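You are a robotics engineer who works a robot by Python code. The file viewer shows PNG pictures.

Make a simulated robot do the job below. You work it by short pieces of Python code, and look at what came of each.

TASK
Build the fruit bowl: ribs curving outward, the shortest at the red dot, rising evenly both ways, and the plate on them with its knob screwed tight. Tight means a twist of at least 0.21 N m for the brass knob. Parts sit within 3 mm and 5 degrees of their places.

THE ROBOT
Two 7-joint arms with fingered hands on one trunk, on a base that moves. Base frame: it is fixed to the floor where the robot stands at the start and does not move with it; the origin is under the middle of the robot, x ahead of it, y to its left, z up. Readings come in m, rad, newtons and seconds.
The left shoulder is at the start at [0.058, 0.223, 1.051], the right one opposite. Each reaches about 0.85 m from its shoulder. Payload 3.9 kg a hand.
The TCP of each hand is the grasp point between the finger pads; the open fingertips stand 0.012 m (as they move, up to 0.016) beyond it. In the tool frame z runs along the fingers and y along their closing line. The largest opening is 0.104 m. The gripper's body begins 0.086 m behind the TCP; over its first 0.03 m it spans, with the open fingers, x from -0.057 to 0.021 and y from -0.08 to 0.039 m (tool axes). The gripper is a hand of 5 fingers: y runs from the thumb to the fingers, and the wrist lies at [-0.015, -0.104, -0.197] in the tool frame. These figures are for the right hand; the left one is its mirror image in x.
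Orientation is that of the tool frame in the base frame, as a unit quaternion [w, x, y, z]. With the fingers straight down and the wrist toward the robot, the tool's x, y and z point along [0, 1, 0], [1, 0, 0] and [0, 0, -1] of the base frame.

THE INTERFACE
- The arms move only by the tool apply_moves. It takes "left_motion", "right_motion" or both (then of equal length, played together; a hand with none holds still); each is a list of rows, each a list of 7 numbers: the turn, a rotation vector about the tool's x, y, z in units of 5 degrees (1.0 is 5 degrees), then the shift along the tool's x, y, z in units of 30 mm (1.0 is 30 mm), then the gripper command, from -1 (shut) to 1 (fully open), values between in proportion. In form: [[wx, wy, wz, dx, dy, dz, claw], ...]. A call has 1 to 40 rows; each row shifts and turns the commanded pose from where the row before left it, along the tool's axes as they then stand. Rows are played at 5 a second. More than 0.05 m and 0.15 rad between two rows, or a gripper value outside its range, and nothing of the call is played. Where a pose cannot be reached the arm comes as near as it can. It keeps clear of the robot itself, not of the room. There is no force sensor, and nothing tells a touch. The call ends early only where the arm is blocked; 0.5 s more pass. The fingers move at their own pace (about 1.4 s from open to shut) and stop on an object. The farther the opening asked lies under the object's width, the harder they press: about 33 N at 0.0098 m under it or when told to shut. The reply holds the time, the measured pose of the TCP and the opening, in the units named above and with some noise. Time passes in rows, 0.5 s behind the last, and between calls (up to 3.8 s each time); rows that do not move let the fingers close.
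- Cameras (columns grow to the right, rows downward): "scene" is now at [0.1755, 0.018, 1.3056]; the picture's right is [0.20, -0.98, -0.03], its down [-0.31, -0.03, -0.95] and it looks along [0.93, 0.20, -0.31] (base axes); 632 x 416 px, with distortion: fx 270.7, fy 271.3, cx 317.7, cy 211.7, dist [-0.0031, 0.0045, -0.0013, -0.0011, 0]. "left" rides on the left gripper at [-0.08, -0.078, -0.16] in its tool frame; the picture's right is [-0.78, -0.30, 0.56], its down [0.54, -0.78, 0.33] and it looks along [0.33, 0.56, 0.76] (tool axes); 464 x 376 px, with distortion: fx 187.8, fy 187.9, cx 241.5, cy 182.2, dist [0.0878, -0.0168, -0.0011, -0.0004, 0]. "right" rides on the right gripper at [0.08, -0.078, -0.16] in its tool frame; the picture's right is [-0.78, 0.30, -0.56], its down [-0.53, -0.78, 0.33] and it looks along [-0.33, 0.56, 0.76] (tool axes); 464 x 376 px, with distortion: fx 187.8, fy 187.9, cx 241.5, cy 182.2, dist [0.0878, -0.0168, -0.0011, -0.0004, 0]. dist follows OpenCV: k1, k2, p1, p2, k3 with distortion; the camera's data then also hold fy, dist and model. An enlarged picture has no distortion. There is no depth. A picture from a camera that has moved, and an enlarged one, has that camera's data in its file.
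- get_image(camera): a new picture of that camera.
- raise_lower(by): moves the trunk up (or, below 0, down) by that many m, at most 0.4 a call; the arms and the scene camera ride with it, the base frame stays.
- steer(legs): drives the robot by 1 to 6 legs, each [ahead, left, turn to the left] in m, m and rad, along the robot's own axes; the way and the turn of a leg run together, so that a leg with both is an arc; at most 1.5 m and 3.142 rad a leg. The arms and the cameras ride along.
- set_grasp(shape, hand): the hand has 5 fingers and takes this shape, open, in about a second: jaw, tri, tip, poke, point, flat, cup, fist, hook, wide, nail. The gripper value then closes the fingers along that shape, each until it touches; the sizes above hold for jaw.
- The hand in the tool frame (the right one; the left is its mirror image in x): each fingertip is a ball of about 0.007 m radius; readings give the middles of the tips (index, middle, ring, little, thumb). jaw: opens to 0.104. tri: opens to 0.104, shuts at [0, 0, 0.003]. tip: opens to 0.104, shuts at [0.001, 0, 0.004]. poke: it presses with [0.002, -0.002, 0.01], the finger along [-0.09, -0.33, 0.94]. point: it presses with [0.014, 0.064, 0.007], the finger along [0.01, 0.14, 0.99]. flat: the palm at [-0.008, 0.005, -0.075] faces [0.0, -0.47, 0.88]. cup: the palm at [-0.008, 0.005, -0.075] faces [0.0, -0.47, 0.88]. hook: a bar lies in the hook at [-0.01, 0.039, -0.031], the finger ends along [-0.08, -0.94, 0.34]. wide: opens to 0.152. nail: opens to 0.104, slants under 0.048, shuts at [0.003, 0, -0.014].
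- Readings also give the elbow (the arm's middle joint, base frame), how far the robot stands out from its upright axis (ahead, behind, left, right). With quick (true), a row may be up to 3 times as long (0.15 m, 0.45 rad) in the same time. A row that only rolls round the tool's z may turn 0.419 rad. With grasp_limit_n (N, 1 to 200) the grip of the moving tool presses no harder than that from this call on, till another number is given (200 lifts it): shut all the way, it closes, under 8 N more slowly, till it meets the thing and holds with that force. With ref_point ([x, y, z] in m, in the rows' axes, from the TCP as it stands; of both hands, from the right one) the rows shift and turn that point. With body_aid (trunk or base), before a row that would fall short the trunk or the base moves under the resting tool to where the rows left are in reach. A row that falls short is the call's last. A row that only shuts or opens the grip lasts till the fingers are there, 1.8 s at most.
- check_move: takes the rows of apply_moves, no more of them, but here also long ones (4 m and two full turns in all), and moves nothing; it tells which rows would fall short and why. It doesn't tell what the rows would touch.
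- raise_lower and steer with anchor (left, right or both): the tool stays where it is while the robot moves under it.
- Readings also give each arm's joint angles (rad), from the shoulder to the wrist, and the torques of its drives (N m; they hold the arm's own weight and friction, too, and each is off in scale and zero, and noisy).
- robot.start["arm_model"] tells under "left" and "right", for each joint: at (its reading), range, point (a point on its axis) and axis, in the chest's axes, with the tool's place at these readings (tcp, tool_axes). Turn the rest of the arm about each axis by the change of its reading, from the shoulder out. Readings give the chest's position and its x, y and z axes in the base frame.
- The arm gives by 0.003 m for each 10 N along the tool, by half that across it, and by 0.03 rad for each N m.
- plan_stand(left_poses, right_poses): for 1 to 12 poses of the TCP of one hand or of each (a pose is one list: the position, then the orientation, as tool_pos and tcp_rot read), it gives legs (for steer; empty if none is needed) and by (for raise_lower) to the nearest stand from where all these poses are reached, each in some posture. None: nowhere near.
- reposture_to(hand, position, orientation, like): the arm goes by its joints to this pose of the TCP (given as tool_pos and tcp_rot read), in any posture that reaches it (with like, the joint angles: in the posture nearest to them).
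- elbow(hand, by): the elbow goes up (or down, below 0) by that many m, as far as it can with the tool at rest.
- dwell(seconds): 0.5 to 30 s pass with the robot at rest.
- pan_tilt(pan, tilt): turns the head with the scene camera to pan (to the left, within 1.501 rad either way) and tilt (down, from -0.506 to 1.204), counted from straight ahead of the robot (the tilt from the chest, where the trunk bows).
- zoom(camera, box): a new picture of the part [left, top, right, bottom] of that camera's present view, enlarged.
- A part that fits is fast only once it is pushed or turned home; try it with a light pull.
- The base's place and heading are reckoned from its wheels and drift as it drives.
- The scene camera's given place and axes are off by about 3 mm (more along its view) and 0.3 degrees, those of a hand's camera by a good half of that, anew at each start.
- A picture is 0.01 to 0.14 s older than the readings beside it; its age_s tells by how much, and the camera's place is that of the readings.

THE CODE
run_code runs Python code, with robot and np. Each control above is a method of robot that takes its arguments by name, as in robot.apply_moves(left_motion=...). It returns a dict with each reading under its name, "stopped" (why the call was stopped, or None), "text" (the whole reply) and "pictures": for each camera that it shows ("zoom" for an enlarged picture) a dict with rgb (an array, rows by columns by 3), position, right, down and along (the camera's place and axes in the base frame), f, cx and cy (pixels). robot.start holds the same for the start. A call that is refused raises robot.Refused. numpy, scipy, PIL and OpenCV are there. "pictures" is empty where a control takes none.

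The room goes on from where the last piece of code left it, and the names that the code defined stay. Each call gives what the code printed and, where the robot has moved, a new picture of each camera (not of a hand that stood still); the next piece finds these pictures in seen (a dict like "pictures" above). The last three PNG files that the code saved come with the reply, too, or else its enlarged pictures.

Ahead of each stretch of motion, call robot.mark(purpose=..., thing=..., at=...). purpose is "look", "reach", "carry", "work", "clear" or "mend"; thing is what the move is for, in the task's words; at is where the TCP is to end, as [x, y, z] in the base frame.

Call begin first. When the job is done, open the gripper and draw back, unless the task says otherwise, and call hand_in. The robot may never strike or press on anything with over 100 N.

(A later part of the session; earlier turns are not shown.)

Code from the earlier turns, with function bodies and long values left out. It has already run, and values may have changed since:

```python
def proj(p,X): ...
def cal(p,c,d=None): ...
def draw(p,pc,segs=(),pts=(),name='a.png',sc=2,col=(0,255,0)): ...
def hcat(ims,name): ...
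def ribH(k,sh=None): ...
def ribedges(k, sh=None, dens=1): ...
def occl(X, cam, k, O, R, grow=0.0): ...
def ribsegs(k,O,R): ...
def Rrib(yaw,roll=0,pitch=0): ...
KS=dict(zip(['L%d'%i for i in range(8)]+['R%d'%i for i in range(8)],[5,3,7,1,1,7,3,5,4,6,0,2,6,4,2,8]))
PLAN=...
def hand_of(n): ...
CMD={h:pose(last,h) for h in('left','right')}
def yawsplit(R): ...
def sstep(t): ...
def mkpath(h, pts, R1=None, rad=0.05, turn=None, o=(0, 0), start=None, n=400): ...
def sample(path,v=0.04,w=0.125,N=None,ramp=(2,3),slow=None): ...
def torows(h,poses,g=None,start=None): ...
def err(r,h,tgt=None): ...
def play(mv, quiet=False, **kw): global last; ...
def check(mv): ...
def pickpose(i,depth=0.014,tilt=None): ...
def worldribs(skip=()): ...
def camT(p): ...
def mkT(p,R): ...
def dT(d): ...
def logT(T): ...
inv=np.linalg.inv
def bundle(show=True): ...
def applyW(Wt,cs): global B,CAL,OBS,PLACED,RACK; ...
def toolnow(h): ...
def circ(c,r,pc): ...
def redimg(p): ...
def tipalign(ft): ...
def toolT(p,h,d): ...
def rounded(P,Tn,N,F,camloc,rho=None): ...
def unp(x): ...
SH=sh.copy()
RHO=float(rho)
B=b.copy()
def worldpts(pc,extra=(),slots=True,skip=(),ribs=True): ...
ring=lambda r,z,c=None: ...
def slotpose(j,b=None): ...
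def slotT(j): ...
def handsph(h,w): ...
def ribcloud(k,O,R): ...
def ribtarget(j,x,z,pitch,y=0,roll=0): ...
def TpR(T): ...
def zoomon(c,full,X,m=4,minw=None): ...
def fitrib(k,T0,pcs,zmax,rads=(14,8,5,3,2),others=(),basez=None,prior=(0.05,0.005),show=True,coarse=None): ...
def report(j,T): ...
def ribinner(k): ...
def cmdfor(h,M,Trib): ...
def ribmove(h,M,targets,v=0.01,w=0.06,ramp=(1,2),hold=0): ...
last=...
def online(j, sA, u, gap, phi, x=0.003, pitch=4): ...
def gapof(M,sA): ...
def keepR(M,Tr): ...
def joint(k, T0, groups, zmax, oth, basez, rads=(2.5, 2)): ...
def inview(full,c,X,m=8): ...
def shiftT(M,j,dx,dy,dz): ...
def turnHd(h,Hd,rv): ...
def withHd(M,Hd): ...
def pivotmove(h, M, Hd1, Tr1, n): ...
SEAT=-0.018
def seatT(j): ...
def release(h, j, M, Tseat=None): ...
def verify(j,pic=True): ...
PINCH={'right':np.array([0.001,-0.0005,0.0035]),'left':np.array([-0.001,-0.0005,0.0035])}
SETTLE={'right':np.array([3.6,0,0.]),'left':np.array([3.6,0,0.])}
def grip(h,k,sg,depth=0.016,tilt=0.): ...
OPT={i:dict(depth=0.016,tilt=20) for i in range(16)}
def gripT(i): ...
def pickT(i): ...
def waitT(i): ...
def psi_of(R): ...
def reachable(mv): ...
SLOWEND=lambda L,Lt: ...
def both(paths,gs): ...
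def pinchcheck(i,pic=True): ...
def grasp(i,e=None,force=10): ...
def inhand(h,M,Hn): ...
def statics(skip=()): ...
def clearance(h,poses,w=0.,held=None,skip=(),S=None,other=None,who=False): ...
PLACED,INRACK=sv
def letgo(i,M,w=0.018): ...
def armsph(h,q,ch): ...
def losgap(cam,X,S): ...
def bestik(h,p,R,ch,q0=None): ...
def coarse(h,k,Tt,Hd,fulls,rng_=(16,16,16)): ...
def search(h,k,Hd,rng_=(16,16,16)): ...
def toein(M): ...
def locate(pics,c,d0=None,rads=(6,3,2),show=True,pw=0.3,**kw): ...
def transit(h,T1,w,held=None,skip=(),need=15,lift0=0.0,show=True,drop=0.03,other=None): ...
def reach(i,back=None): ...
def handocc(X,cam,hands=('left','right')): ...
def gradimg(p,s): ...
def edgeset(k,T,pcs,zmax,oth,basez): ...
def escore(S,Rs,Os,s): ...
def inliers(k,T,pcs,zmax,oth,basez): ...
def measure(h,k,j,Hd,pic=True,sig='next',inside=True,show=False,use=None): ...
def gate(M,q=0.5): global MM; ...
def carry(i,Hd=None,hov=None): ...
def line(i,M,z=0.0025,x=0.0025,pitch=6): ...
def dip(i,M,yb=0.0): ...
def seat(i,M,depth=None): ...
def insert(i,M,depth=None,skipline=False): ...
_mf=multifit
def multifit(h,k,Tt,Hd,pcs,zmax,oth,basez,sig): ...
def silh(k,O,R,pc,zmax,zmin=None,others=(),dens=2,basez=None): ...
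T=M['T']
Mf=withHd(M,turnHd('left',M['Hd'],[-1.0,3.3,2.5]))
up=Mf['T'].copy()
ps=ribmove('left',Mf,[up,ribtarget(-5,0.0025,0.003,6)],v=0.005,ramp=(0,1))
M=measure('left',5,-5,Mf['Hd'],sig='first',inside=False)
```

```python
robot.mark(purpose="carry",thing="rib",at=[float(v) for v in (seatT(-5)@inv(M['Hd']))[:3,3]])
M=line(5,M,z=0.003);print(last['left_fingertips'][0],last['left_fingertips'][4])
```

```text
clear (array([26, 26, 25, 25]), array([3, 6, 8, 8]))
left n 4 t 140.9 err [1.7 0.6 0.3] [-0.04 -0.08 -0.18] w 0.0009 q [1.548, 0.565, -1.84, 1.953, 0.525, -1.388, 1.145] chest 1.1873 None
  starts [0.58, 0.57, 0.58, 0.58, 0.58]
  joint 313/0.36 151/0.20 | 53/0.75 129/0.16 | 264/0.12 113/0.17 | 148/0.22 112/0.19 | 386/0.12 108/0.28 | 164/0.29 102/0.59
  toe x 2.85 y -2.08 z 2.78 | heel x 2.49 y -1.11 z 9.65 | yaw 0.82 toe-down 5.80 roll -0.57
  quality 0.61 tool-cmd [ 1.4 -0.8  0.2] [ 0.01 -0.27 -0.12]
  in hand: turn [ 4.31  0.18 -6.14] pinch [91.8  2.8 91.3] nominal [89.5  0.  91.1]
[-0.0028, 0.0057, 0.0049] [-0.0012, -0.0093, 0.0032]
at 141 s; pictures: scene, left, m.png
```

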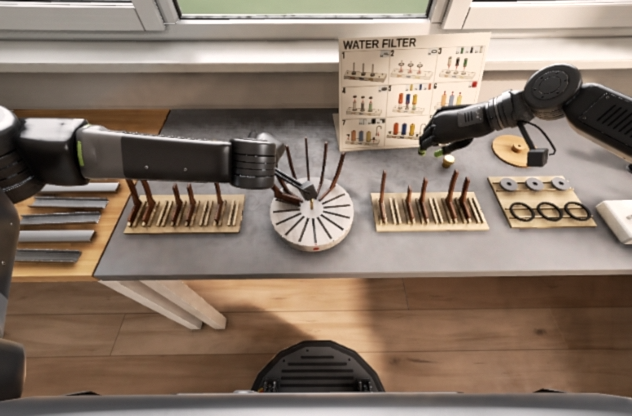

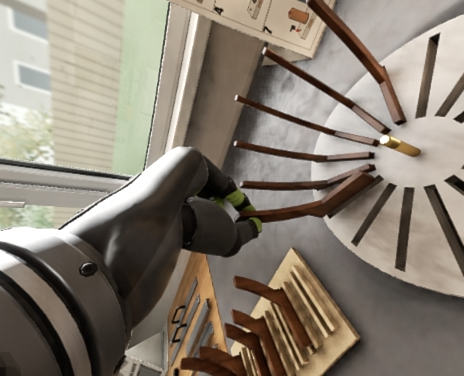

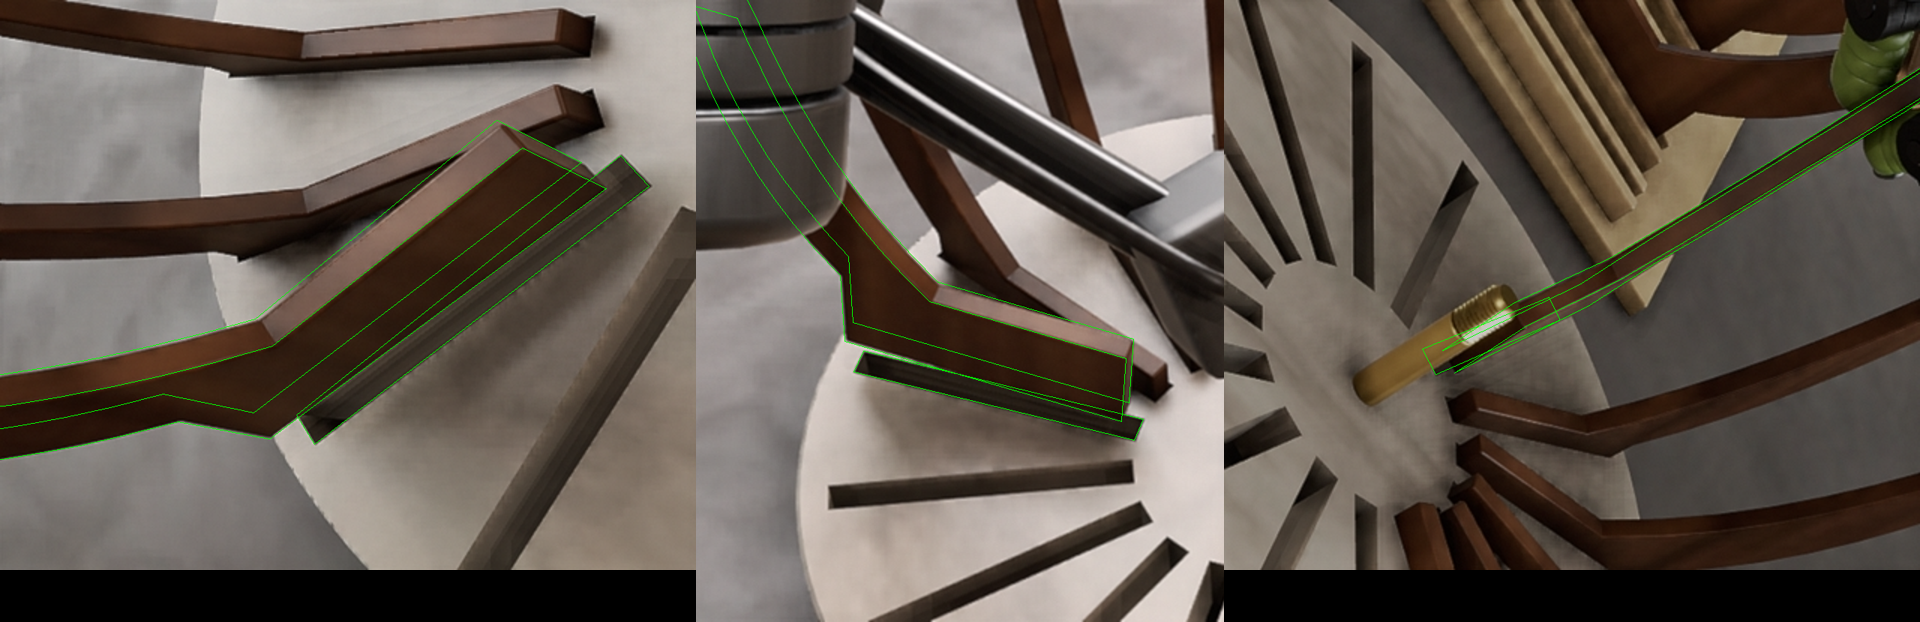

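```python
def verify(j,pic=True,held=None):
    k=abs(j);T0=mkT(*PLACED[j]) if j in PLACED else seatT(j);X=lambda P:T0[:3,3]+np.array(P)@T0[:3,:3].T;old=PLACED.pop(j,None)
    try:
        foot=X([[0,0,.018],[.07,0,.018],[0,0,.026],[.1,0,ribH(k)]]);whole=np.vstack([ring(.1,B[2])[::10],foot]);groups=[];hl=[] if held is None else [held];ex=[(k,T0[:3,3],T0[:3,:3])]+hl;oth=[w[:3] for w in worldribs()]+hl
        for c in ('scene','left','right'):
            fl=robot.get_image(camera=c)['pictures'][c]
            if inview(fl,c,foot).sum()<2 or inview(fl,c,whole).sum()<10: continue
            ps_=[zoomon(c,fl,whole[inview(fl,c,whole,-20)],2)];groups.append([c,ps_,locate(ps_,c,extra=ex,show=False)])
        if not groups: print('  not seen');PLACED[j]=TpR(T0);return
        pcs=[(p,cal(p,c,d)) for c,ps_,d in groups for p in ps_]
        T=fitrib(k,T0,pcs,1,rads=(4,3),others=oth,basez=B[2]+0.001,show=False,prior=(0.01,0.001));T,ds=joint(k,T,groups,1,oth,B[2]+0.001);report(j,T);PLACED[j]=TpR(T)
        if pic: hcat([draw(p,pc,ribsegs(k,*TpR(T)),name=None,sc=1) for p,pc in pcs],'v.png')
    finally:
        if j not in PLACED: PLACED[j]=TpR(T0)
for j in (-6,-7): verify(j,held=(5,*TpR(M['T'])))
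M=measure('left',5,-5,M['Hd'],inside=False);inhand('left',M,inv(gripT(5)))
```

```text
joint 264/0.13 69/0.13 | 285/0.16 151/0.08 | 375/0.10 160/0.08
  toe x 0.09 y -0.50 z -17.98 | heel x 0.09 y -0.27 z -17.86 | yaw 0.19 toe-down 0.10 roll 0.04
  joint 361/0.09 92/0.07 | 270/0.14 140/0.20 | 374/0.10 170/0.09
  toe x -0.72 y -0.39 z -18.02 | heel x -0.72 y -0.09 z -18.10 | yaw 0.26 toe-down -0.07 roll -0.01
  starts [0.53, 0.53, 0.53, 0.53, 0.53]
  joint 316/0.31 152/0.18 | 53/0.47 129/0.16 | 263/0.12 114/0.14 | 150/0.23 110/0.19 | 384/0.12 106/0.26 | 165/0.25 105/0.55
  toe x 2.88 y -2.13 z 2.72 | heel x 2.53 y -1.15 z 9.56 | yaw 0.84 toe-down 5.77 roll -0.60
  quality 0.62 tool-cmd [ 1.3 -0.7  0.2] [-0.05 -0.3  -0.12]
  in hand: turn [ 4.33  0.18 -6.15] pinch [91.8  2.9 91.4] nominal [89.5  0.  91.1]
at 141 s; pictures: v.png, m.png
```

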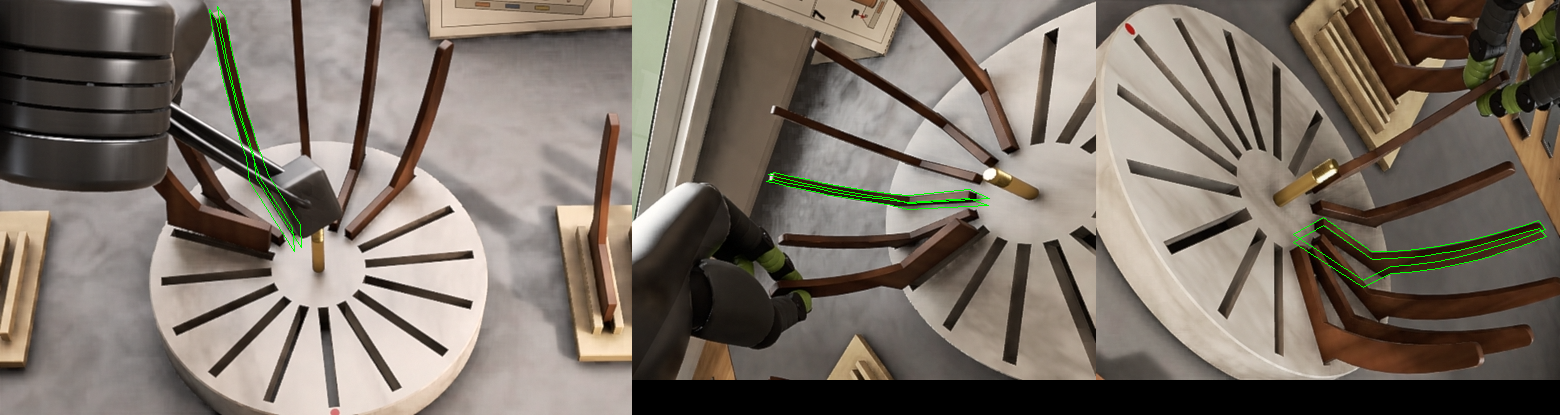

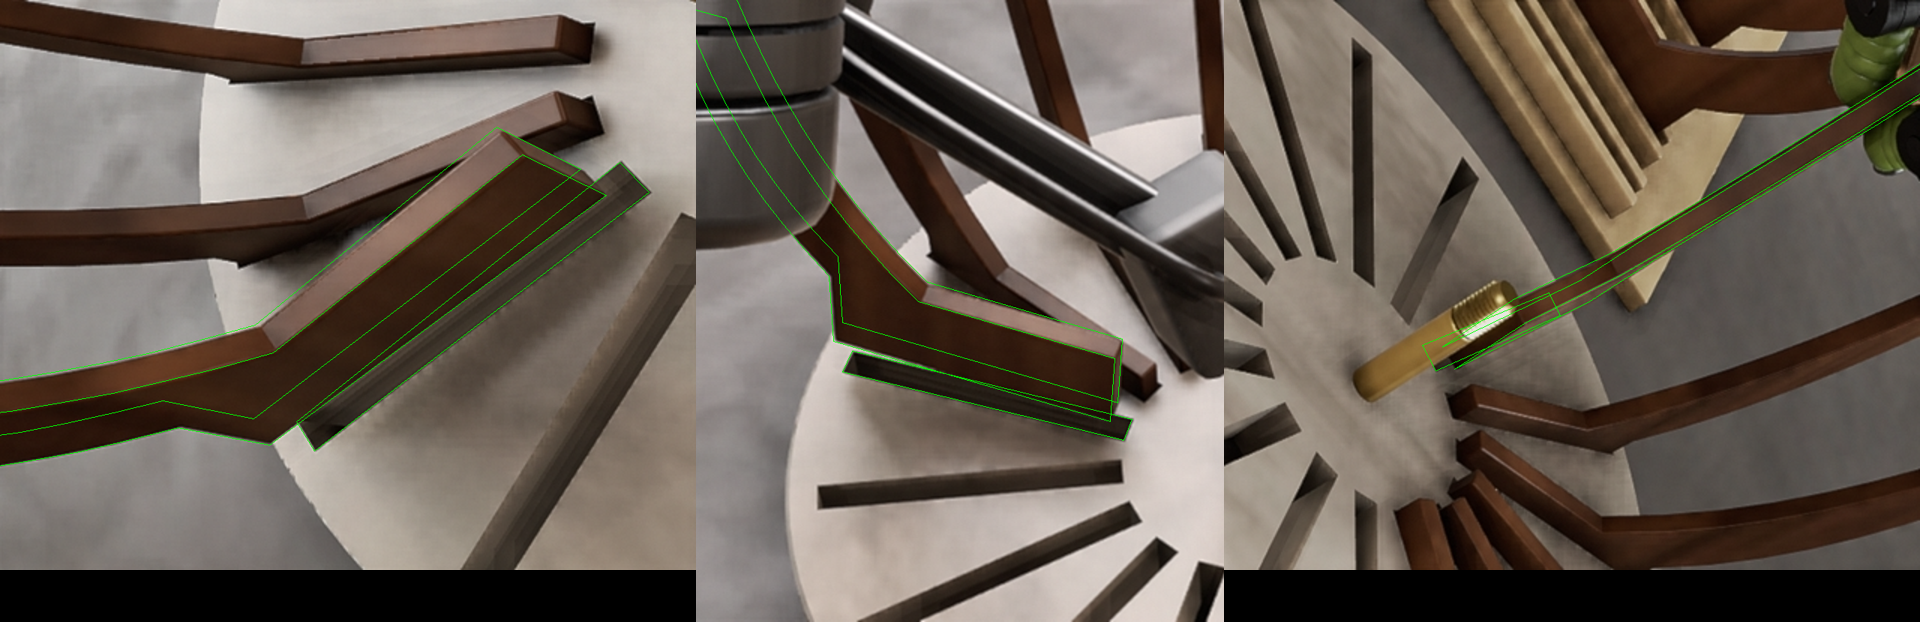

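```python
def nudge(i,M,z=0.002):
    n,j,sg=PLAN[i];h=hand_of(n);k=KS[n];L=M['L'];heel=(L@[SH[0],0,0,1])[:3]
    Tr=keepR(M,ribtarget(j,0.0025,z,0)) if abs(heel[1]-L[1,3])<0.0015 else ribtarget(j,0.0025,z,6)
    play({h:(ribmove(h,M,[Tr],v=0.003,ramp=(0,0)),None)})
    M2=measure(h,k,j,M['Hd'],inside=False);inhand(h,M2,inv(gripT(i)));return gate(M2)
def insert(i,M,depth=None,skipline=False):
    if not skipline: M=line(i,M,z=0.003)
    for t_ in range(3):
        L=M['L']
        if abs(L[1,3])<0.0015 and abs(L[0,3]-0.0025)<0.003 and L[2,3]>0.0255: break
        M=nudge(i,M)
    else: print('NOT IN LINE');return M
    M=dip(i,M)
    if not toein(M): print('TOE NOT IN');return M
    M=seat(i,M,depth)
    if not M['ok']: print('NOT SEATED');return M
    letgo(i,M);print('DONE',i);return M
M=insert(5,M,skipline=True)
```

```text
left n 1 t 141.5 err [-0.8 -1.5  1.9] [ 0.04 -0.17 -0.28] w 0.0009 q [1.546, 0.569, -1.84, 1.965, 0.522, -1.395, 1.15] chest 1.1873 None
  starts [0.57, 0.55, 0.57, 0.57, 0.57]
  joint 317/0.22 156/0.21 | 42/0.67 132/0.19 | 255/0.14 121/0.15 | 143/0.26 121/0.22 | 390/0.10 104/0.20 | 170/0.21 99/0.28
  toe x 2.87 y 4.55 z 2.37 | heel x 2.47 y 3.78 z 9.67 | yaw -0.65 toe-down 6.17 roll 0.34
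  quality 0.62 tool-cmd [ 0.1 -0.6  1. ] [-0.03 -0.26 -0.15]
  in hand: turn [ 4.53  0.45 -4.5 ] pinch [91.5  3.1 91.3] nominal [89.5  0.  91.1]
left n 2 t 142.1 err [-0.6  0.7  0.4] [ 0.01  0.07 -0.14] w 0.0009 q [1.543, 0.564, -1.838, 1.95, 0.522, -1.389, 1.147] chest 1.1873 None
  starts [0.57, 0.57, 0.57, 0.57, 0.57]
  joint 311/0.20 145/0.18 | 44/0.93 128/0.17 | 257/0.12 99/0.12 | 146/0.20 97/0.17 | 388/0.12 100/0.31 | 170/0.26 94/0.32
  toe x 2.99 y 1.46 z 1.53 | heel x 2.62 y 0.50 z 8.62 | yaw -0.81 toe-down 5.98 roll 0.41
  quality 0.60 tool-cmd [-0.6  0.6  0. ] [ 0.01 -0.35 -0.08]
  in hand: turn [ 4.55  0.17 -4.27] pinch [91.2  3.2 91.1] nominal [89.5  0.  91.1]
left n 5 t 143.4 err [0.8 0.4 1.8] [-0.11 -0.13 -0.3 ] w 0.0009 q [1.531, 0.546, -1.836, 1.934, 0.513, -1.391, 1.15] chest 1.1873 None
  starts [0.52, 0.52, 0.52, 0.52, 0.52]
  joint 308/0.23 131/0.25 | 40/0.67 109/0.16 | 257/0.13 85/0.11 | 150/0.23 85/0.18 | 375/0.10 100/0.45 | 169/0.24 91/0.22
  toe x -0.63 y 0.08 z -4.09 | heel x -1.08 y -1.22 z 3.64 | yaw -1.09 toe-down 6.52 roll 0.78
  quality 0.56 tool-cmd [0.4 0.2 0.8] [-0.03 -0.22 -0.15]
  in hand: turn [ 4.7   0.8  -3.94] pinch [91.4  3.  91.2] nominal [89.5  0.  91.1]
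  clear [19 18 16 14 12]
left n 5 t 144.8 err [-0.1  1.5  1. ] [ 0.18 -0.05 -0.07] w 0.0009 q [1.466, 0.616, -1.834, 1.916, 0.469, -1.269, 1.197] chest 1.1916 None
  starts [0.61, 0.6, 0.61, 0.61, 0.6]
  joint 286/0.17 107/0.14 | 31/0.77 84/0.22 | 253/0.12 95/0.10 | 150/0.20 94/0.15 | 371/0.12 86/0.45 | 183/0.25 78/0.31
  toe x -1.00 y 1.19 z -15.66 | heel x -1.03 y 0.51 z -17.50 | yaw -0.57 toe-down -1.55 roll 0.38
  quality 0.62 tool-cmd [1.1 1.1 0.6] [ 0.21 -0.2  -0.07]
  in hand: turn [ 4.65 -1.61 -3.75] pinch [90.7  3.4 90.6] nominal [89.5  0.  91.1]
NOT SEATED
at 145 s; pictures: scene, left, m.png
```

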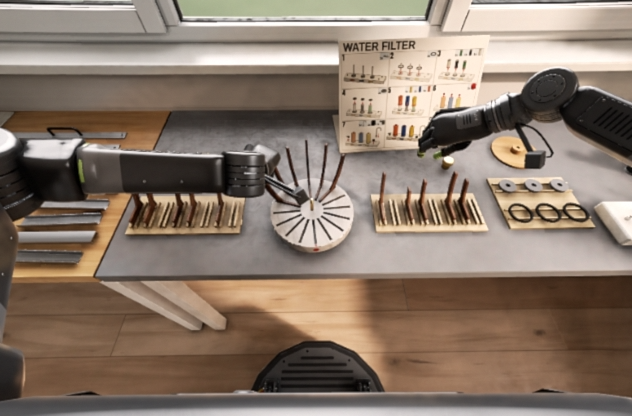

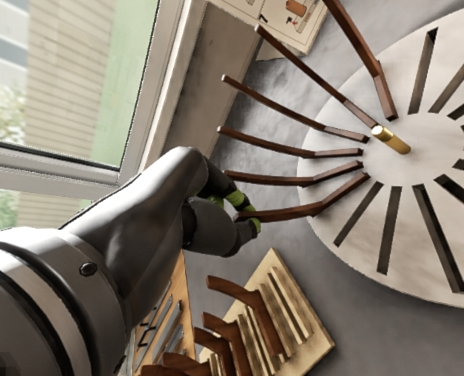

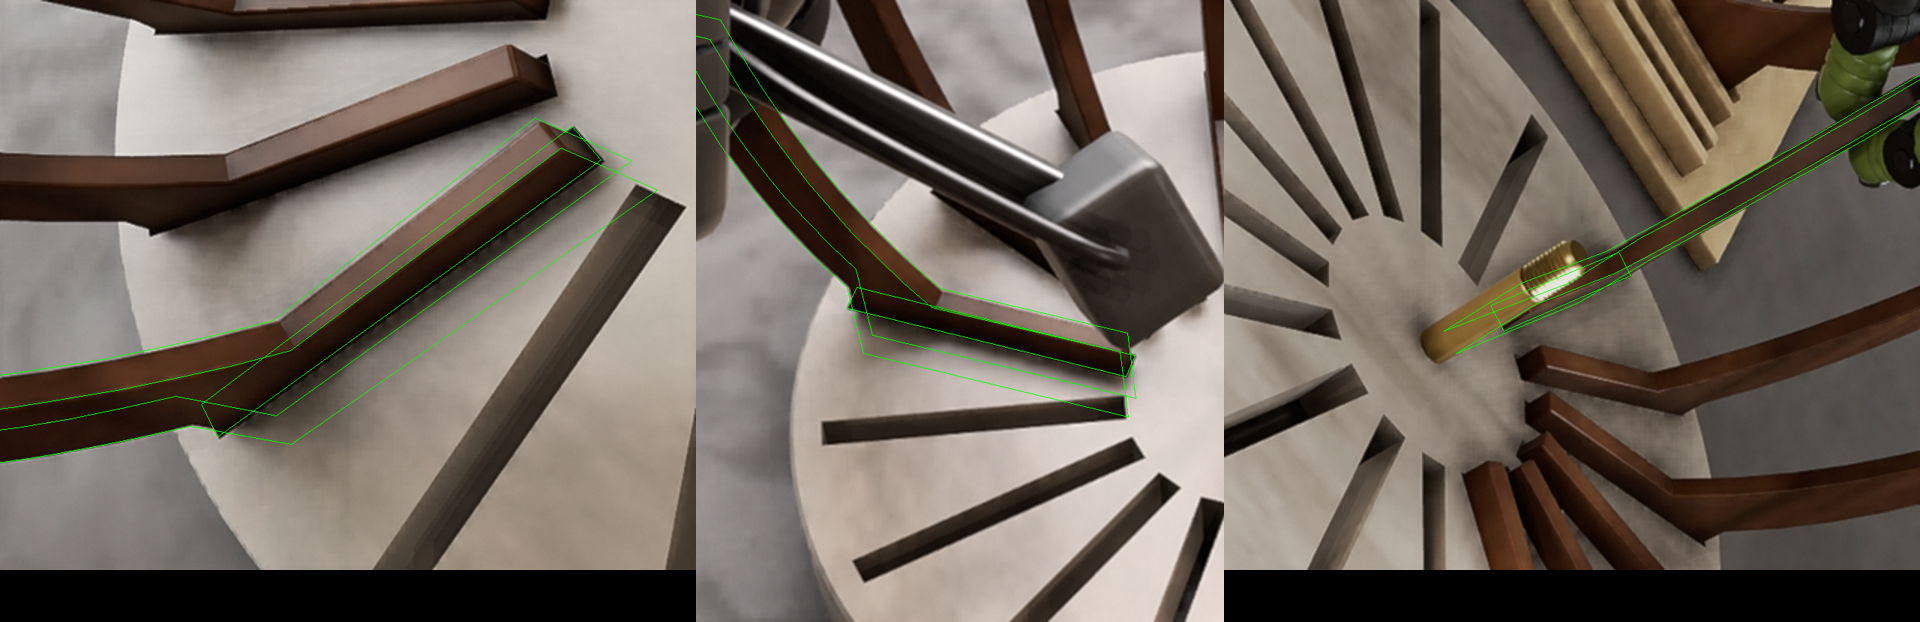

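```python
M['ok']=True;letgo(5,M)
def heelT(j,x,z,pitch,y=0): return slotT(j)@mkT([SH[0]+x,y,0.026+z],Rrib(0,0,np.radians(pitch)))@mkT([-SH[0],0,0],np.eye(3))
def keepH(M,Tr):
    T=M['T'].copy();T[:3,3]+=(Tr@[SH[0],0,0,1]-T@[SH[0],0,0,1])[:3];return T
def ends(M): L=M['L'];return L[:3,3]-[0,0,.026],(L@[SH[0],0,0,1])[:3]-[SH[0],0,.026]
def carry(i):
    n,j,sg=PLAN[i];h=hand_of(n);k=KS[n];Hd=inv(gripT(i));T1=heelT(j,-0.003,0.011,6.5)@inv(Hd)
    path=transit(h,T1,0,(k,Hd),need=18,lift0=0.03,drop=0.025)
    mv={h:(sample(path,v=0.038,w=0.12,ramp=(3,3),slow=SLOWEND),None)};reachable(mv)
    robot.mark(purpose="carry",thing="rib",at=[float(v) for v in (seatT(j)@inv(Hd))[:3,3]])
    r=play(mv);print('  tips',r[h+'_fingertips'][0],r[h+'_fingertips'][4])
    M=measure(h,k,j,Hd,sig='first',inside=False);inhand(h,M,Hd);return gate(M,0.45)
def step(i,M,tg,inside,v=0.0035,ramp=(0,0),w=0.05):
    n,j,sg=PLAN[i];h=hand_of(n);k=KS[n];ps=ribmove(h,M,tg,v=v,w=w,ramp=ramp);print('  clear',clearance(h,ps,0.002)[0])
    play({h:(ps,None)});M2=measure(h,k,j,M['Hd'],inside=inside);inhand(h,M2,inv(gripT(i)));M2['Hfree']=M['Hd'] if inside else M2['Hd'];return gate(M2,0.42)
def insert(i,M,depth=None,skipline=False):
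    n,j,sg=PLAN[i];h=hand_of(n);depth=SEAT-0.0004 if depth is None else depth
    if not skipline: M=step(i,M,[heelT(j,-0.0025,0.003,6)],False,v=0.008,ramp=(1,2))
    for t_ in range(3):
        toe,heel=ends(M)
        if abs(heel[1])<0.002 and abs(toe[1]-heel[1])<0.004 and abs(heel[0]+0.0025)<0.003 and heel[2]>0.0005: break
        M=step(i,M,[heelT(j,-0.0025,0.0025,6)],False)
    else: print('NOT IN LINE');return M
    M=step(i,M,[keepH(M,heelT(j,-0.0022,float(np.clip(heel[2],0.001,0.0014)),0)),keepH(M,heelT(j,-0.002,-0.003,0)),keepH(M,heelT(j,0.0016,-0.004,0))],True)
    return finish(i,M,depth)
def finish(i,M,depth):
    n,j,sg=PLAN[i];h=hand_of(n);toe,heel=ends(M)
    if not(heel[2]<-0.002 and abs(heel[1])<0.0012 and toe[0]>-0.0006 and abs(toe[1])<0.0035): print('HEEL NOT IN');return M
    Mf=withHd(M,M['Hfree']);ps=[];st=CMD[h]
    for Tr,nn in zip([heelT(j,0.0009,-0.0075,2.5),heelT(j,0.0002,depth,0)],(2,3)):
        p,R=cmdfor(h,Mf,Tr);ps+=sample(mkpath(h,[p],R,start=st,n=30),N=nn,ramp=(0,0));st=(p,R)
    print('  clear',clearance(h,ps,0.002)[0]);play({h:(ps,None)})
    M=measure(h,KS[n],j,Mf['Hd']);inhand(h,M,inv(gripT(i)));gate(M,0.4);toe,heel=ends(M)
    M['ok']=max(toe[2],heel[2])<depth+0.004 and abs(toe[1])<0.002
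    if not M['ok']: print('NOT SEATED');return M
    letgo(i,M);print('DONE',i);return M
```

```text
clear [ 6  6  6  5 12]
left n 5 t 147.2 err [-0.8  1.  -1.4] [ 0.28  0.01 -0.05] w 0.0186 q [1.52, 0.634, -1.791, 1.958, 0.548, -1.309, 1.152] chest 1.1914 None
  joint 248/0.11 140/0.11 | 285/0.14 148/0.05 | 379/0.09 112/0.27
  toe x -1.00 y 0.81 z -16.70 | heel x -1.00 y 0.39 z -17.26 | yaw -0.35 toe-down -0.47 roll 0.35
at 147 s; pictures: scene, left, v.png
```

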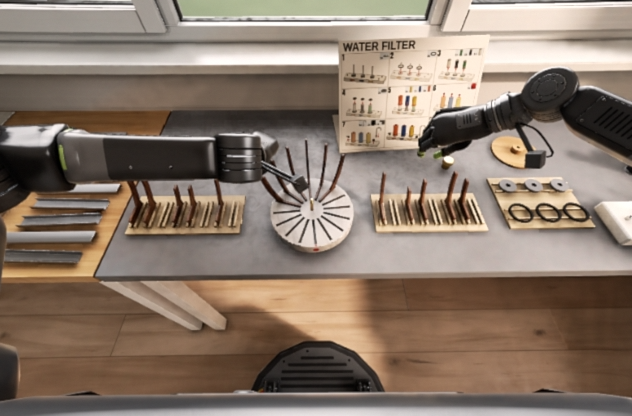

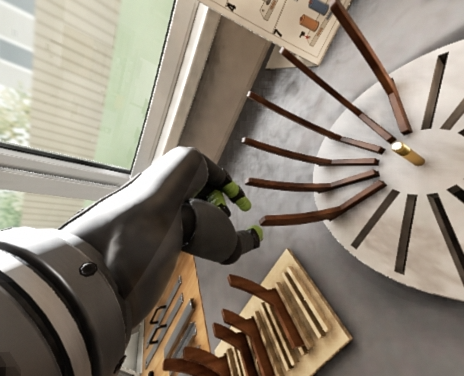

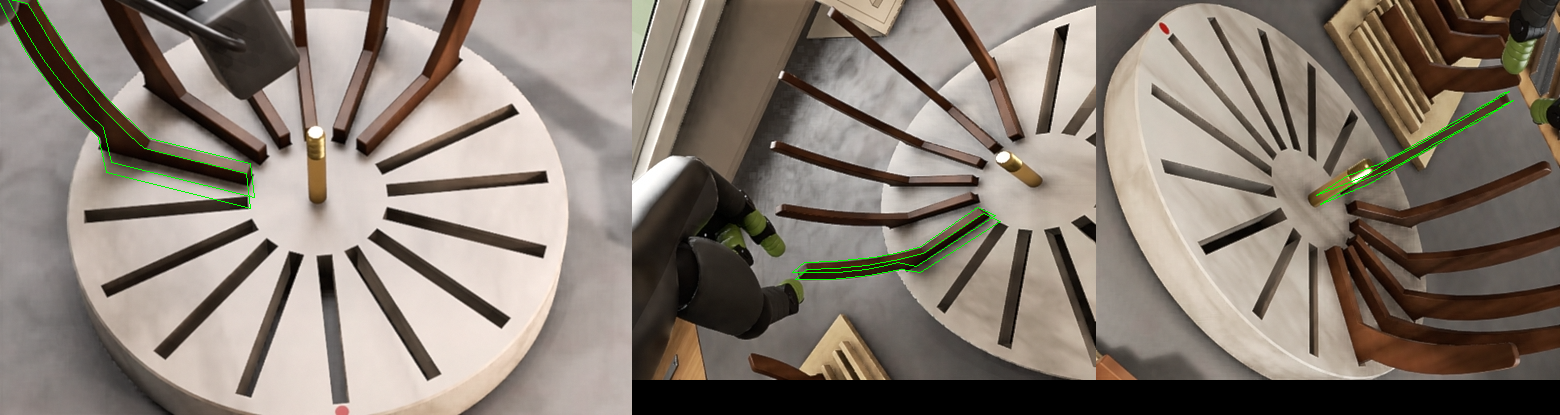

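```python
_ho=handocc
def handocc(X,cam,hands=('left','right')):
    out=_ho(X,cam,hands)
    if len(X): out|=losgap(cam,X,np.c_[np.full(16,B[0]),np.full(16,B[1]),np.linspace(B[2],B[2]+.046,16),np.full(16,.0052)])<0
    return out
PLACED[-5]=TpR(seatT(-5));verify(-5,pic=False)
SETTLE['left']=np.array([4.5,0,4.0]);PINCH['left']=np.array([-0.0013,-0.0028,0.0035]);OPT[6]['tilt']=22
e=reach(6)
```

```text
joint 248/0.10 140/0.11 | 285/0.13 148/0.06 | 378/0.09 88/0.22
  toe x -1.04 y 0.86 z -16.63 | heel x -1.04 y 0.46 z -17.20 | yaw -0.33 toe-down -0.48 roll 0.39
  arch 0.935 turn 114 clear [13 23 30 41 55 64 55 51 51 53 58 66 71 71 71 60 53 43 31 21 12  6  5]
left n 22 t 152.7 err [0.2 0.9 1.7] [-0.01  0.02 -0.13] w 0.0214 q [1.286, 1.026, -1.55, 1.576, 0.648, -1.55, 2.47] chest 1.1894 None
  left n 100 med 0.25 [-0.   -0.16 -0.19] [-0.8  1.6  1.5]
  pinch error (rib frame mm) [-0.2  0.   1.7] tips [[-0.0007, 0.0171, 0.0043], [0.0004, -0.0189, 0.0035]]
  poor view; by the readings [-0.   0.9  1.7]
at 153 s; pictures: scene, left, p.png
```

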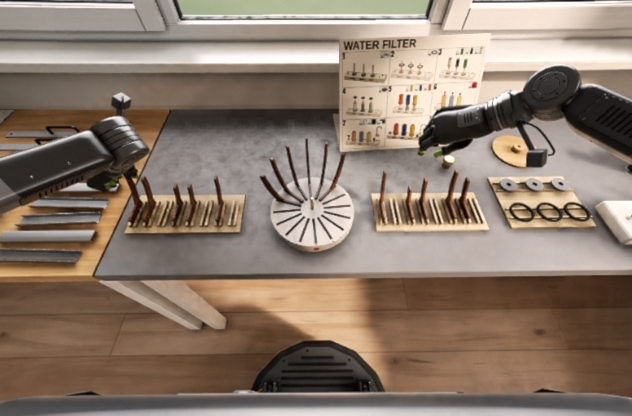

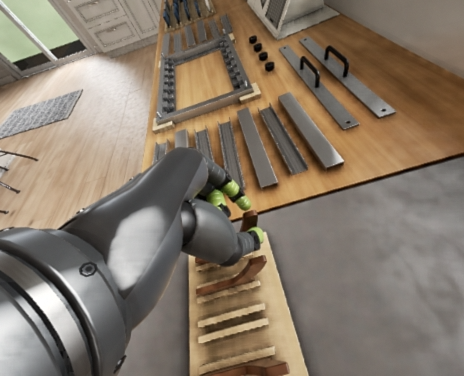

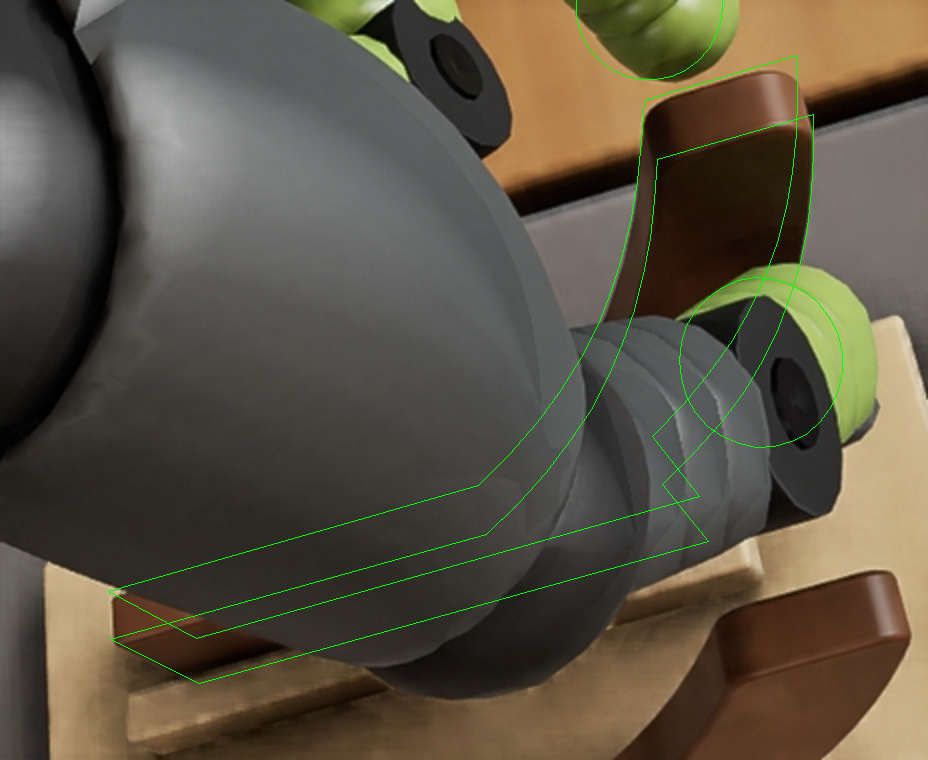

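```python
import inspect
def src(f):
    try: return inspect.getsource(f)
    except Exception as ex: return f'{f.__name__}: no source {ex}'
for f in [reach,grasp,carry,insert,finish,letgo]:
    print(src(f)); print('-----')
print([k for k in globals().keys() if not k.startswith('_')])
```

```text
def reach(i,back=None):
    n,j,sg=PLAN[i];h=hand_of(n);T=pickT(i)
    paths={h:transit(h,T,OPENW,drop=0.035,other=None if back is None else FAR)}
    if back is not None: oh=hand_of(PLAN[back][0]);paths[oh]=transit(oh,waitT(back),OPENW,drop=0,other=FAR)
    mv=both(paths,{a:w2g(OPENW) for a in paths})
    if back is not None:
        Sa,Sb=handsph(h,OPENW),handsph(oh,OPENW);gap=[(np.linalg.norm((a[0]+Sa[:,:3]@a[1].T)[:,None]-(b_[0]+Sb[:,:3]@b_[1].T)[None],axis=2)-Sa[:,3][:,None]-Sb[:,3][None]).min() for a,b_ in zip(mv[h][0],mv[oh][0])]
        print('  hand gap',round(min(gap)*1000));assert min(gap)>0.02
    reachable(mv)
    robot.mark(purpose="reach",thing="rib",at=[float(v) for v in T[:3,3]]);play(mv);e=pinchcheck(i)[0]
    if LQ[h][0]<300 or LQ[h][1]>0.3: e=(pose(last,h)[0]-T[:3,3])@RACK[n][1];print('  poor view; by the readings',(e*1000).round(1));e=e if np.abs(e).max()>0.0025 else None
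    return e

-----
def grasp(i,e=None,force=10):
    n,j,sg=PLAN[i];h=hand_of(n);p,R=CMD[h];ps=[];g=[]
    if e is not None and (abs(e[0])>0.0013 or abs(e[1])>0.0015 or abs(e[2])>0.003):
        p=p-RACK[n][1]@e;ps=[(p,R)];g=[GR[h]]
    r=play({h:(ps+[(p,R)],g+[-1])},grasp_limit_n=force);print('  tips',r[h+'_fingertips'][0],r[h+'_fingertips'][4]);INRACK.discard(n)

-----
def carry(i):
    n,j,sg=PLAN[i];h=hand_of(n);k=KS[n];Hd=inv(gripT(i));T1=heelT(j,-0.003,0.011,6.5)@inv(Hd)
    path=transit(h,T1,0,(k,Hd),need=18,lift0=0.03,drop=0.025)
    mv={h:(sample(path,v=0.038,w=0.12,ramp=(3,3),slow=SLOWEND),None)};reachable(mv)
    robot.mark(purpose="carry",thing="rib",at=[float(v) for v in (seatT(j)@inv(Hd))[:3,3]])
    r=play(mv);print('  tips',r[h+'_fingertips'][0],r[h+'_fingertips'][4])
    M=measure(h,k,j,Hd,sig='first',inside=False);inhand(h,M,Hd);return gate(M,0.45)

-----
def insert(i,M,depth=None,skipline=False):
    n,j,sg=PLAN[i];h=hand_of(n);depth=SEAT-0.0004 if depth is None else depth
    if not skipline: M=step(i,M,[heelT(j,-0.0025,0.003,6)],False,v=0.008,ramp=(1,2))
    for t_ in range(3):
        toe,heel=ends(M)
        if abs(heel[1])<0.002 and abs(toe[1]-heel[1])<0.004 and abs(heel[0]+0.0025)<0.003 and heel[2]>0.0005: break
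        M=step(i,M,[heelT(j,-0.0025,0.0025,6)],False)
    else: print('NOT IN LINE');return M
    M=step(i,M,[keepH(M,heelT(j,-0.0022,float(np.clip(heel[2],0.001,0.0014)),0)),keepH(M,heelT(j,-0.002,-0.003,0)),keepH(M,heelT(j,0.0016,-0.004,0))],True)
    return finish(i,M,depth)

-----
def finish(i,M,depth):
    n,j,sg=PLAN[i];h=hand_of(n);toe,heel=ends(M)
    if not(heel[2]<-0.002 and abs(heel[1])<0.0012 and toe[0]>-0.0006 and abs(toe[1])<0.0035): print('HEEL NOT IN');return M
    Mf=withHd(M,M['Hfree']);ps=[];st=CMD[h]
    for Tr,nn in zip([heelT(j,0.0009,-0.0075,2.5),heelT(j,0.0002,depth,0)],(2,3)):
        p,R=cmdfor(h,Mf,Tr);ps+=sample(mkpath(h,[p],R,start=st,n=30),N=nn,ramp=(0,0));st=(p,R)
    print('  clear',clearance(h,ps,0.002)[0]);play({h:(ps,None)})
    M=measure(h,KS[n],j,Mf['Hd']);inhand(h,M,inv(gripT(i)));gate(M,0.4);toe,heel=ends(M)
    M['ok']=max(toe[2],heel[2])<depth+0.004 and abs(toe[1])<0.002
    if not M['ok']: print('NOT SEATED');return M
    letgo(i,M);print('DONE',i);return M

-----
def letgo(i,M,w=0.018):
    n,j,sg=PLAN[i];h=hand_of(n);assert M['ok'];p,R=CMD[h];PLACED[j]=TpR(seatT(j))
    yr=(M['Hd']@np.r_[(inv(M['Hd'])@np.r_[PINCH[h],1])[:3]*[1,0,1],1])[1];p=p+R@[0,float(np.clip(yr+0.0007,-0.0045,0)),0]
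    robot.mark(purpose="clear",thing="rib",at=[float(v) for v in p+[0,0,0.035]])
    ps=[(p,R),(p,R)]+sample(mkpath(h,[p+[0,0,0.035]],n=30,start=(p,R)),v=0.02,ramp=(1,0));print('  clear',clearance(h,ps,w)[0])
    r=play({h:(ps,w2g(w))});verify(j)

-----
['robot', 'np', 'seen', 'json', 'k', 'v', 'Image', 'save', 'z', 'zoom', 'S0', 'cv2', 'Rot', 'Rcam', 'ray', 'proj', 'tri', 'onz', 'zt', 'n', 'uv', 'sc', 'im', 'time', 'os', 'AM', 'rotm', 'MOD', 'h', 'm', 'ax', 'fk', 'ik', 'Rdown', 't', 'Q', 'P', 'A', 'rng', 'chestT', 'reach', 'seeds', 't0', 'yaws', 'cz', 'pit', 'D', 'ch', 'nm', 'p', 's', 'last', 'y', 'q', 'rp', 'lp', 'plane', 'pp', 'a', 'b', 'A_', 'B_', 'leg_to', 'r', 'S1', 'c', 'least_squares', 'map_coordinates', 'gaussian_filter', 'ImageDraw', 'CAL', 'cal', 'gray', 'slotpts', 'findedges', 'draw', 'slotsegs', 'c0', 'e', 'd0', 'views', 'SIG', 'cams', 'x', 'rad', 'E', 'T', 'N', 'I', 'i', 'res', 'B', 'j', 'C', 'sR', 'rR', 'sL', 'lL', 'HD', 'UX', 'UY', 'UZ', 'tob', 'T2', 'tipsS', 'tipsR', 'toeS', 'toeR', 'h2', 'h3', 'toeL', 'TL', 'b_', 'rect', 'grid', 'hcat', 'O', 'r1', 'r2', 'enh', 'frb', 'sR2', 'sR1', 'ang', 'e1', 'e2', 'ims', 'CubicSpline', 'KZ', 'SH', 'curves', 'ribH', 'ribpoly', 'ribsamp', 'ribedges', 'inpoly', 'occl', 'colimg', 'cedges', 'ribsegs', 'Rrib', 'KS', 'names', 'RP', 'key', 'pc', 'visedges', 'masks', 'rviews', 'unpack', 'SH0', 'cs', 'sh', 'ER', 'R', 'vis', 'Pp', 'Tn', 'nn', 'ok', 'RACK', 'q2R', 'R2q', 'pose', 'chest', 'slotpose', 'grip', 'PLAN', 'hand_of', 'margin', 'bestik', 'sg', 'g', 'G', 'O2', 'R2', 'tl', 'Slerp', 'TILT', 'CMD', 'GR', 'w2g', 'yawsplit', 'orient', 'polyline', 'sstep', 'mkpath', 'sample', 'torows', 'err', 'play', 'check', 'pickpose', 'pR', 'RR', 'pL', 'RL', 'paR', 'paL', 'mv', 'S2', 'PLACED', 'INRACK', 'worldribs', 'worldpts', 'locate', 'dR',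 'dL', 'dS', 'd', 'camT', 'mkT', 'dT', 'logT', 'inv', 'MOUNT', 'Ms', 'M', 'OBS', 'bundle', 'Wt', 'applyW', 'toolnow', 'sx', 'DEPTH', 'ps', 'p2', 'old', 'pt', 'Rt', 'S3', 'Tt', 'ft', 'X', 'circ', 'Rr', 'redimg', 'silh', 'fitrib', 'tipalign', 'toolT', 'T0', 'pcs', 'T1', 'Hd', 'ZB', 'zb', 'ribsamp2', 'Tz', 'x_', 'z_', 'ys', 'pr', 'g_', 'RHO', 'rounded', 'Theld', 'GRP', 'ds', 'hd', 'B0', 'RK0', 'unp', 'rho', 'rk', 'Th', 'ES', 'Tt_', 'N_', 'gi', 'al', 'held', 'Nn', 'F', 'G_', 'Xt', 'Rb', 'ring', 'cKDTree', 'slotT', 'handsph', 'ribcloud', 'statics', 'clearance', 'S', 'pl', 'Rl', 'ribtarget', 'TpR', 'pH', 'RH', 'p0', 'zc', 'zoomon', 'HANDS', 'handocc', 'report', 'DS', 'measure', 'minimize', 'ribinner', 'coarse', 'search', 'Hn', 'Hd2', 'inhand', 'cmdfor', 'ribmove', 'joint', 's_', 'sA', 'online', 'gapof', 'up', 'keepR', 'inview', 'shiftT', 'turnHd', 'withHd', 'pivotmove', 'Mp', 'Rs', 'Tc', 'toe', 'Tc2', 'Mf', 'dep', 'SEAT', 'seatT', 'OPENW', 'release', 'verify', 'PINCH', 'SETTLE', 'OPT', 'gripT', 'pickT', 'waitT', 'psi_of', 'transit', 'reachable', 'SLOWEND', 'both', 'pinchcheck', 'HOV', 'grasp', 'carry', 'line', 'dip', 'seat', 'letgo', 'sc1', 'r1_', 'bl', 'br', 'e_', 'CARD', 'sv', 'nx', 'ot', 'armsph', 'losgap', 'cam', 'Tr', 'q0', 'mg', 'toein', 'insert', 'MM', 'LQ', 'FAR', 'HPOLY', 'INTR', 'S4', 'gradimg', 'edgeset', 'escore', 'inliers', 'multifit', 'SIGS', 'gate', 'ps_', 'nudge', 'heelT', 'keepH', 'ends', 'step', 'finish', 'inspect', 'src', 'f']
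at 153 s; pictures: none, as the robot has not moved
```

```python
grasp(6); M=carry(6); print(ends(M))
```

```text
left n 1 t 154.0 err [0.2 0.7 1.6] [-0.01  0.   -0.14] w 0.0023 q [1.286, 1.026, -1.55, 1.576, 0.648, -1.55, 2.47] chest 1.1894 None
  tips [-0.0018, 0.0074, 0.0038] [0.0003, -0.0087, 0.0025]
  arch 1.015 turn -63 clear [10 30 31 34 41 50 68 68 68 53 47 59 45 22 20 33 50 67 66 47 39 25 14]
left n 25 t 160.1 err [ 0.6 -0.  -1.8] [ 0.11  0.08 -0.05] w 0.0 q [1.386, -0.033, -1.613, 1.356, 0.627, -1.573, 2.098] chest 1.1908 None
  tips [-0.0029, 0.0075, 0.0045] [-0.0003, -0.0081, 0.0027]
  starts [0.62, 0.62, 0.62, 0.63, 0.62]
  joint 161/0.15 0/0.00 | 40/0.74 0/0.00 | 279/0.13 135/0.12 | 124/0.23 165/0.11 | 308/0.13 134/0.21 | 115/0.22 125/0.30
  toe x 2.10 y 13.18 z 12.18 | heel x 1.63 y 6.57 z 7.70 | yaw -5.59 toe-down -3.78 roll 0.45
  quality 0.63 tool-cmd [-0.1  1.4 -0.8] [0.18 0.22 0.09]
  in hand: turn [ 1.26 -3.31  5.4 ] pinch [88.1 -3.1 92.1] nominal [89.5  0.  91.1]
(array([0.00209725, 0.01317984, 0.01217721]), array([0.00162675, 0.00656894, 0.00769876]))
at 160 s; pictures: scene, left, m.png
```

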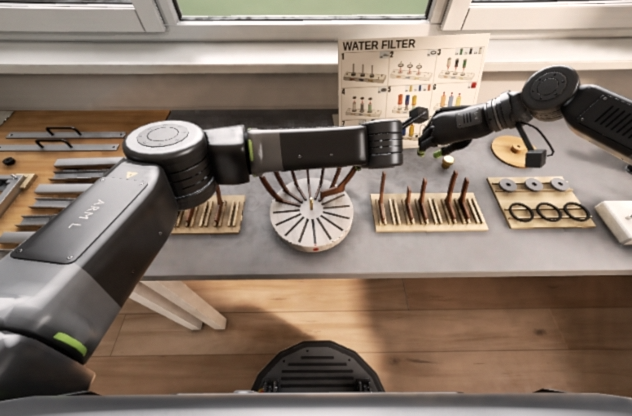

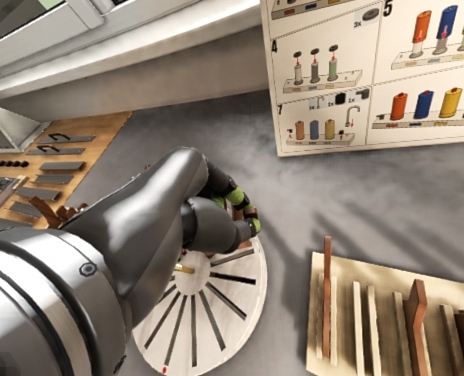

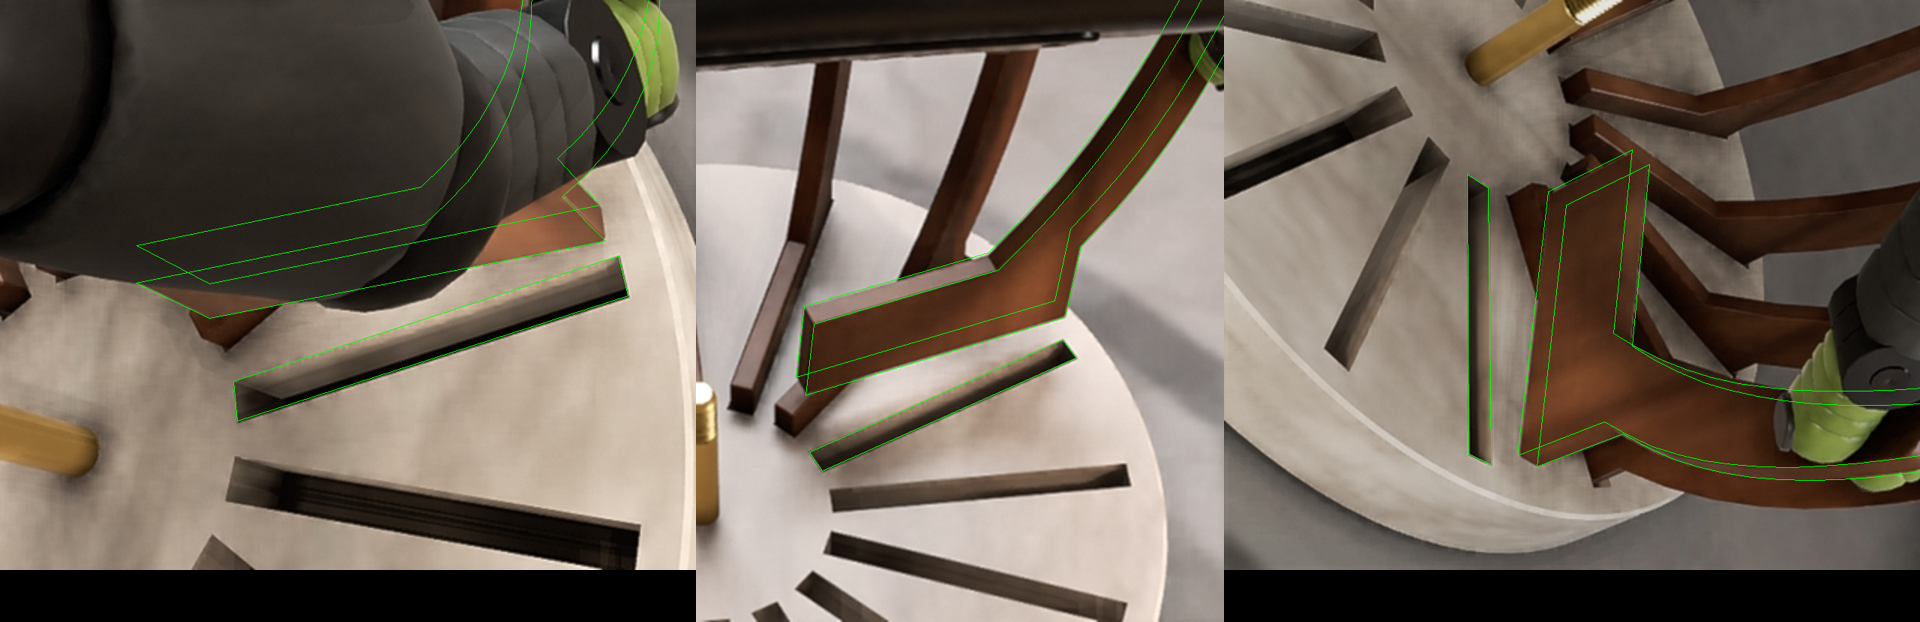

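```python
M=insert(6,M); print(ends(M))
```

```text
clear [23 23 22 23]
left n 4 t 161.2 err [-0.5  0.4 -0.5] [0.4  0.33 0.06] w 0.0 q [1.374, -0.099, -1.606, 1.267, 0.644, -1.651, 2.124] chest 1.1908 None
  starts [0.64, 0.64, 0.64, 0.64, 0.63]
  joint 138/0.17 1/0.20 | 26/0.46 1/0.26 | 255/0.14 151/0.14 | 118/0.18 165/0.21 | 291/0.15 131/0.23 | 104/0.28 113/0.18
  toe x -2.39 y -0.46 z 10.26 | heel x -2.75 y -0.12 z 3.30 | yaw 0.29 toe-down -5.88 roll -0.26
  quality 0.65 tool-cmd [ 0.4  2.1 -0.4] [0.34 0.4  0.11]
  in hand: turn [ 1.36 -3.61  5.06] pinch [88.1 -2.9 92.1] nominal [89.5  0.  91.1]
  clear [22 21 20 20 20]
left n 5 t 162.6 err [ 0.3  0.6 -0.3] [0.43 0.17 0.08] w 0.0 q [1.361, -0.115, -1.611, 1.234, 0.634, -1.634, 2.121] chest 1.1908 None
  starts [0.64, 0.63, 0.64, 0.64, 0.63]
  joint 125/0.19 0/0.00 | 23/0.31 0/0.00 | 231/0.12 136/0.13 | 101/0.22 146/0.17 | 262/0.13 112/0.27 | 65/0.30 111/0.28
  toe x 1.01 y -3.40 z 4.52 | heel x 0.44 y 0.16 z -3.52 | yaw 3.02 toe-down -6.79 roll 0.67
  quality 0.65 tool-cmd [ 0.5  2.2 -0.3] [0.32 0.37 0.05]
  in hand: turn [-0.27 -2.64  2.75] pinch [87.6 -2.8 92.2] nominal [89.5  0.  91.1]
  clear [19 18 16 14 13]
left n 5 t 163.9 err [ 0.3 -0.2  0.4] [ 0.08  0.2  -0.23] w 0.0 q [1.318, -0.019, -1.618, 1.377, 0.555, -1.588, 2.227] chest 1.1908 None
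  starts [0.6, 0.59, 0.6, 0.6, 0.59]
  joint 109/0.24 0/0.00 | 25/0.23 0/0.00 | 212/0.12 83/0.14 | 106/0.21 80/0.20 | 245/0.10 88/0.25 | 61/0.18 72/0.29
  toe x -0.99 y -0.14 z -17.04 | heel x -1.00 y 0.55 z -17.66 | yaw 0.58 toe-down -0.52 roll 0.63
  quality 0.60 tool-cmd [ 0.2  2.8 -0.6] [ 0.16  0.41 -0.2 ]
  in hand: turn [ 0.35 -3.    4.6 ] pinch [87.7 -2.7 91.5] nominal [89.5  0.  91.1]
  clear [ 5  5  4  5 15]
left n 5 t 166.4 err [ 1.6 -0.1  0.3] [ 0.17  0.16 -0.06] w 0.015 q [1.375, -0.014, -1.583, 1.412, 0.606, -1.635, 2.206] chest 1.1899 None
  joint 265/0.12 113/0.07 | 295/0.11 126/0.15
  toe x -0.47 y -0.08 z -18.06 | heel x -0.47 y 0.53 z -18.10 | yaw 0.52 toe-down -0.03 roll 0.04
DONE 6
(array([-0.00099051, -0.00014235, -0.017044  ]), array([-0.00099681,  0.00055165, -0.01765593]))
at 166 s; pictures: scene, left, m.png, v.png
```

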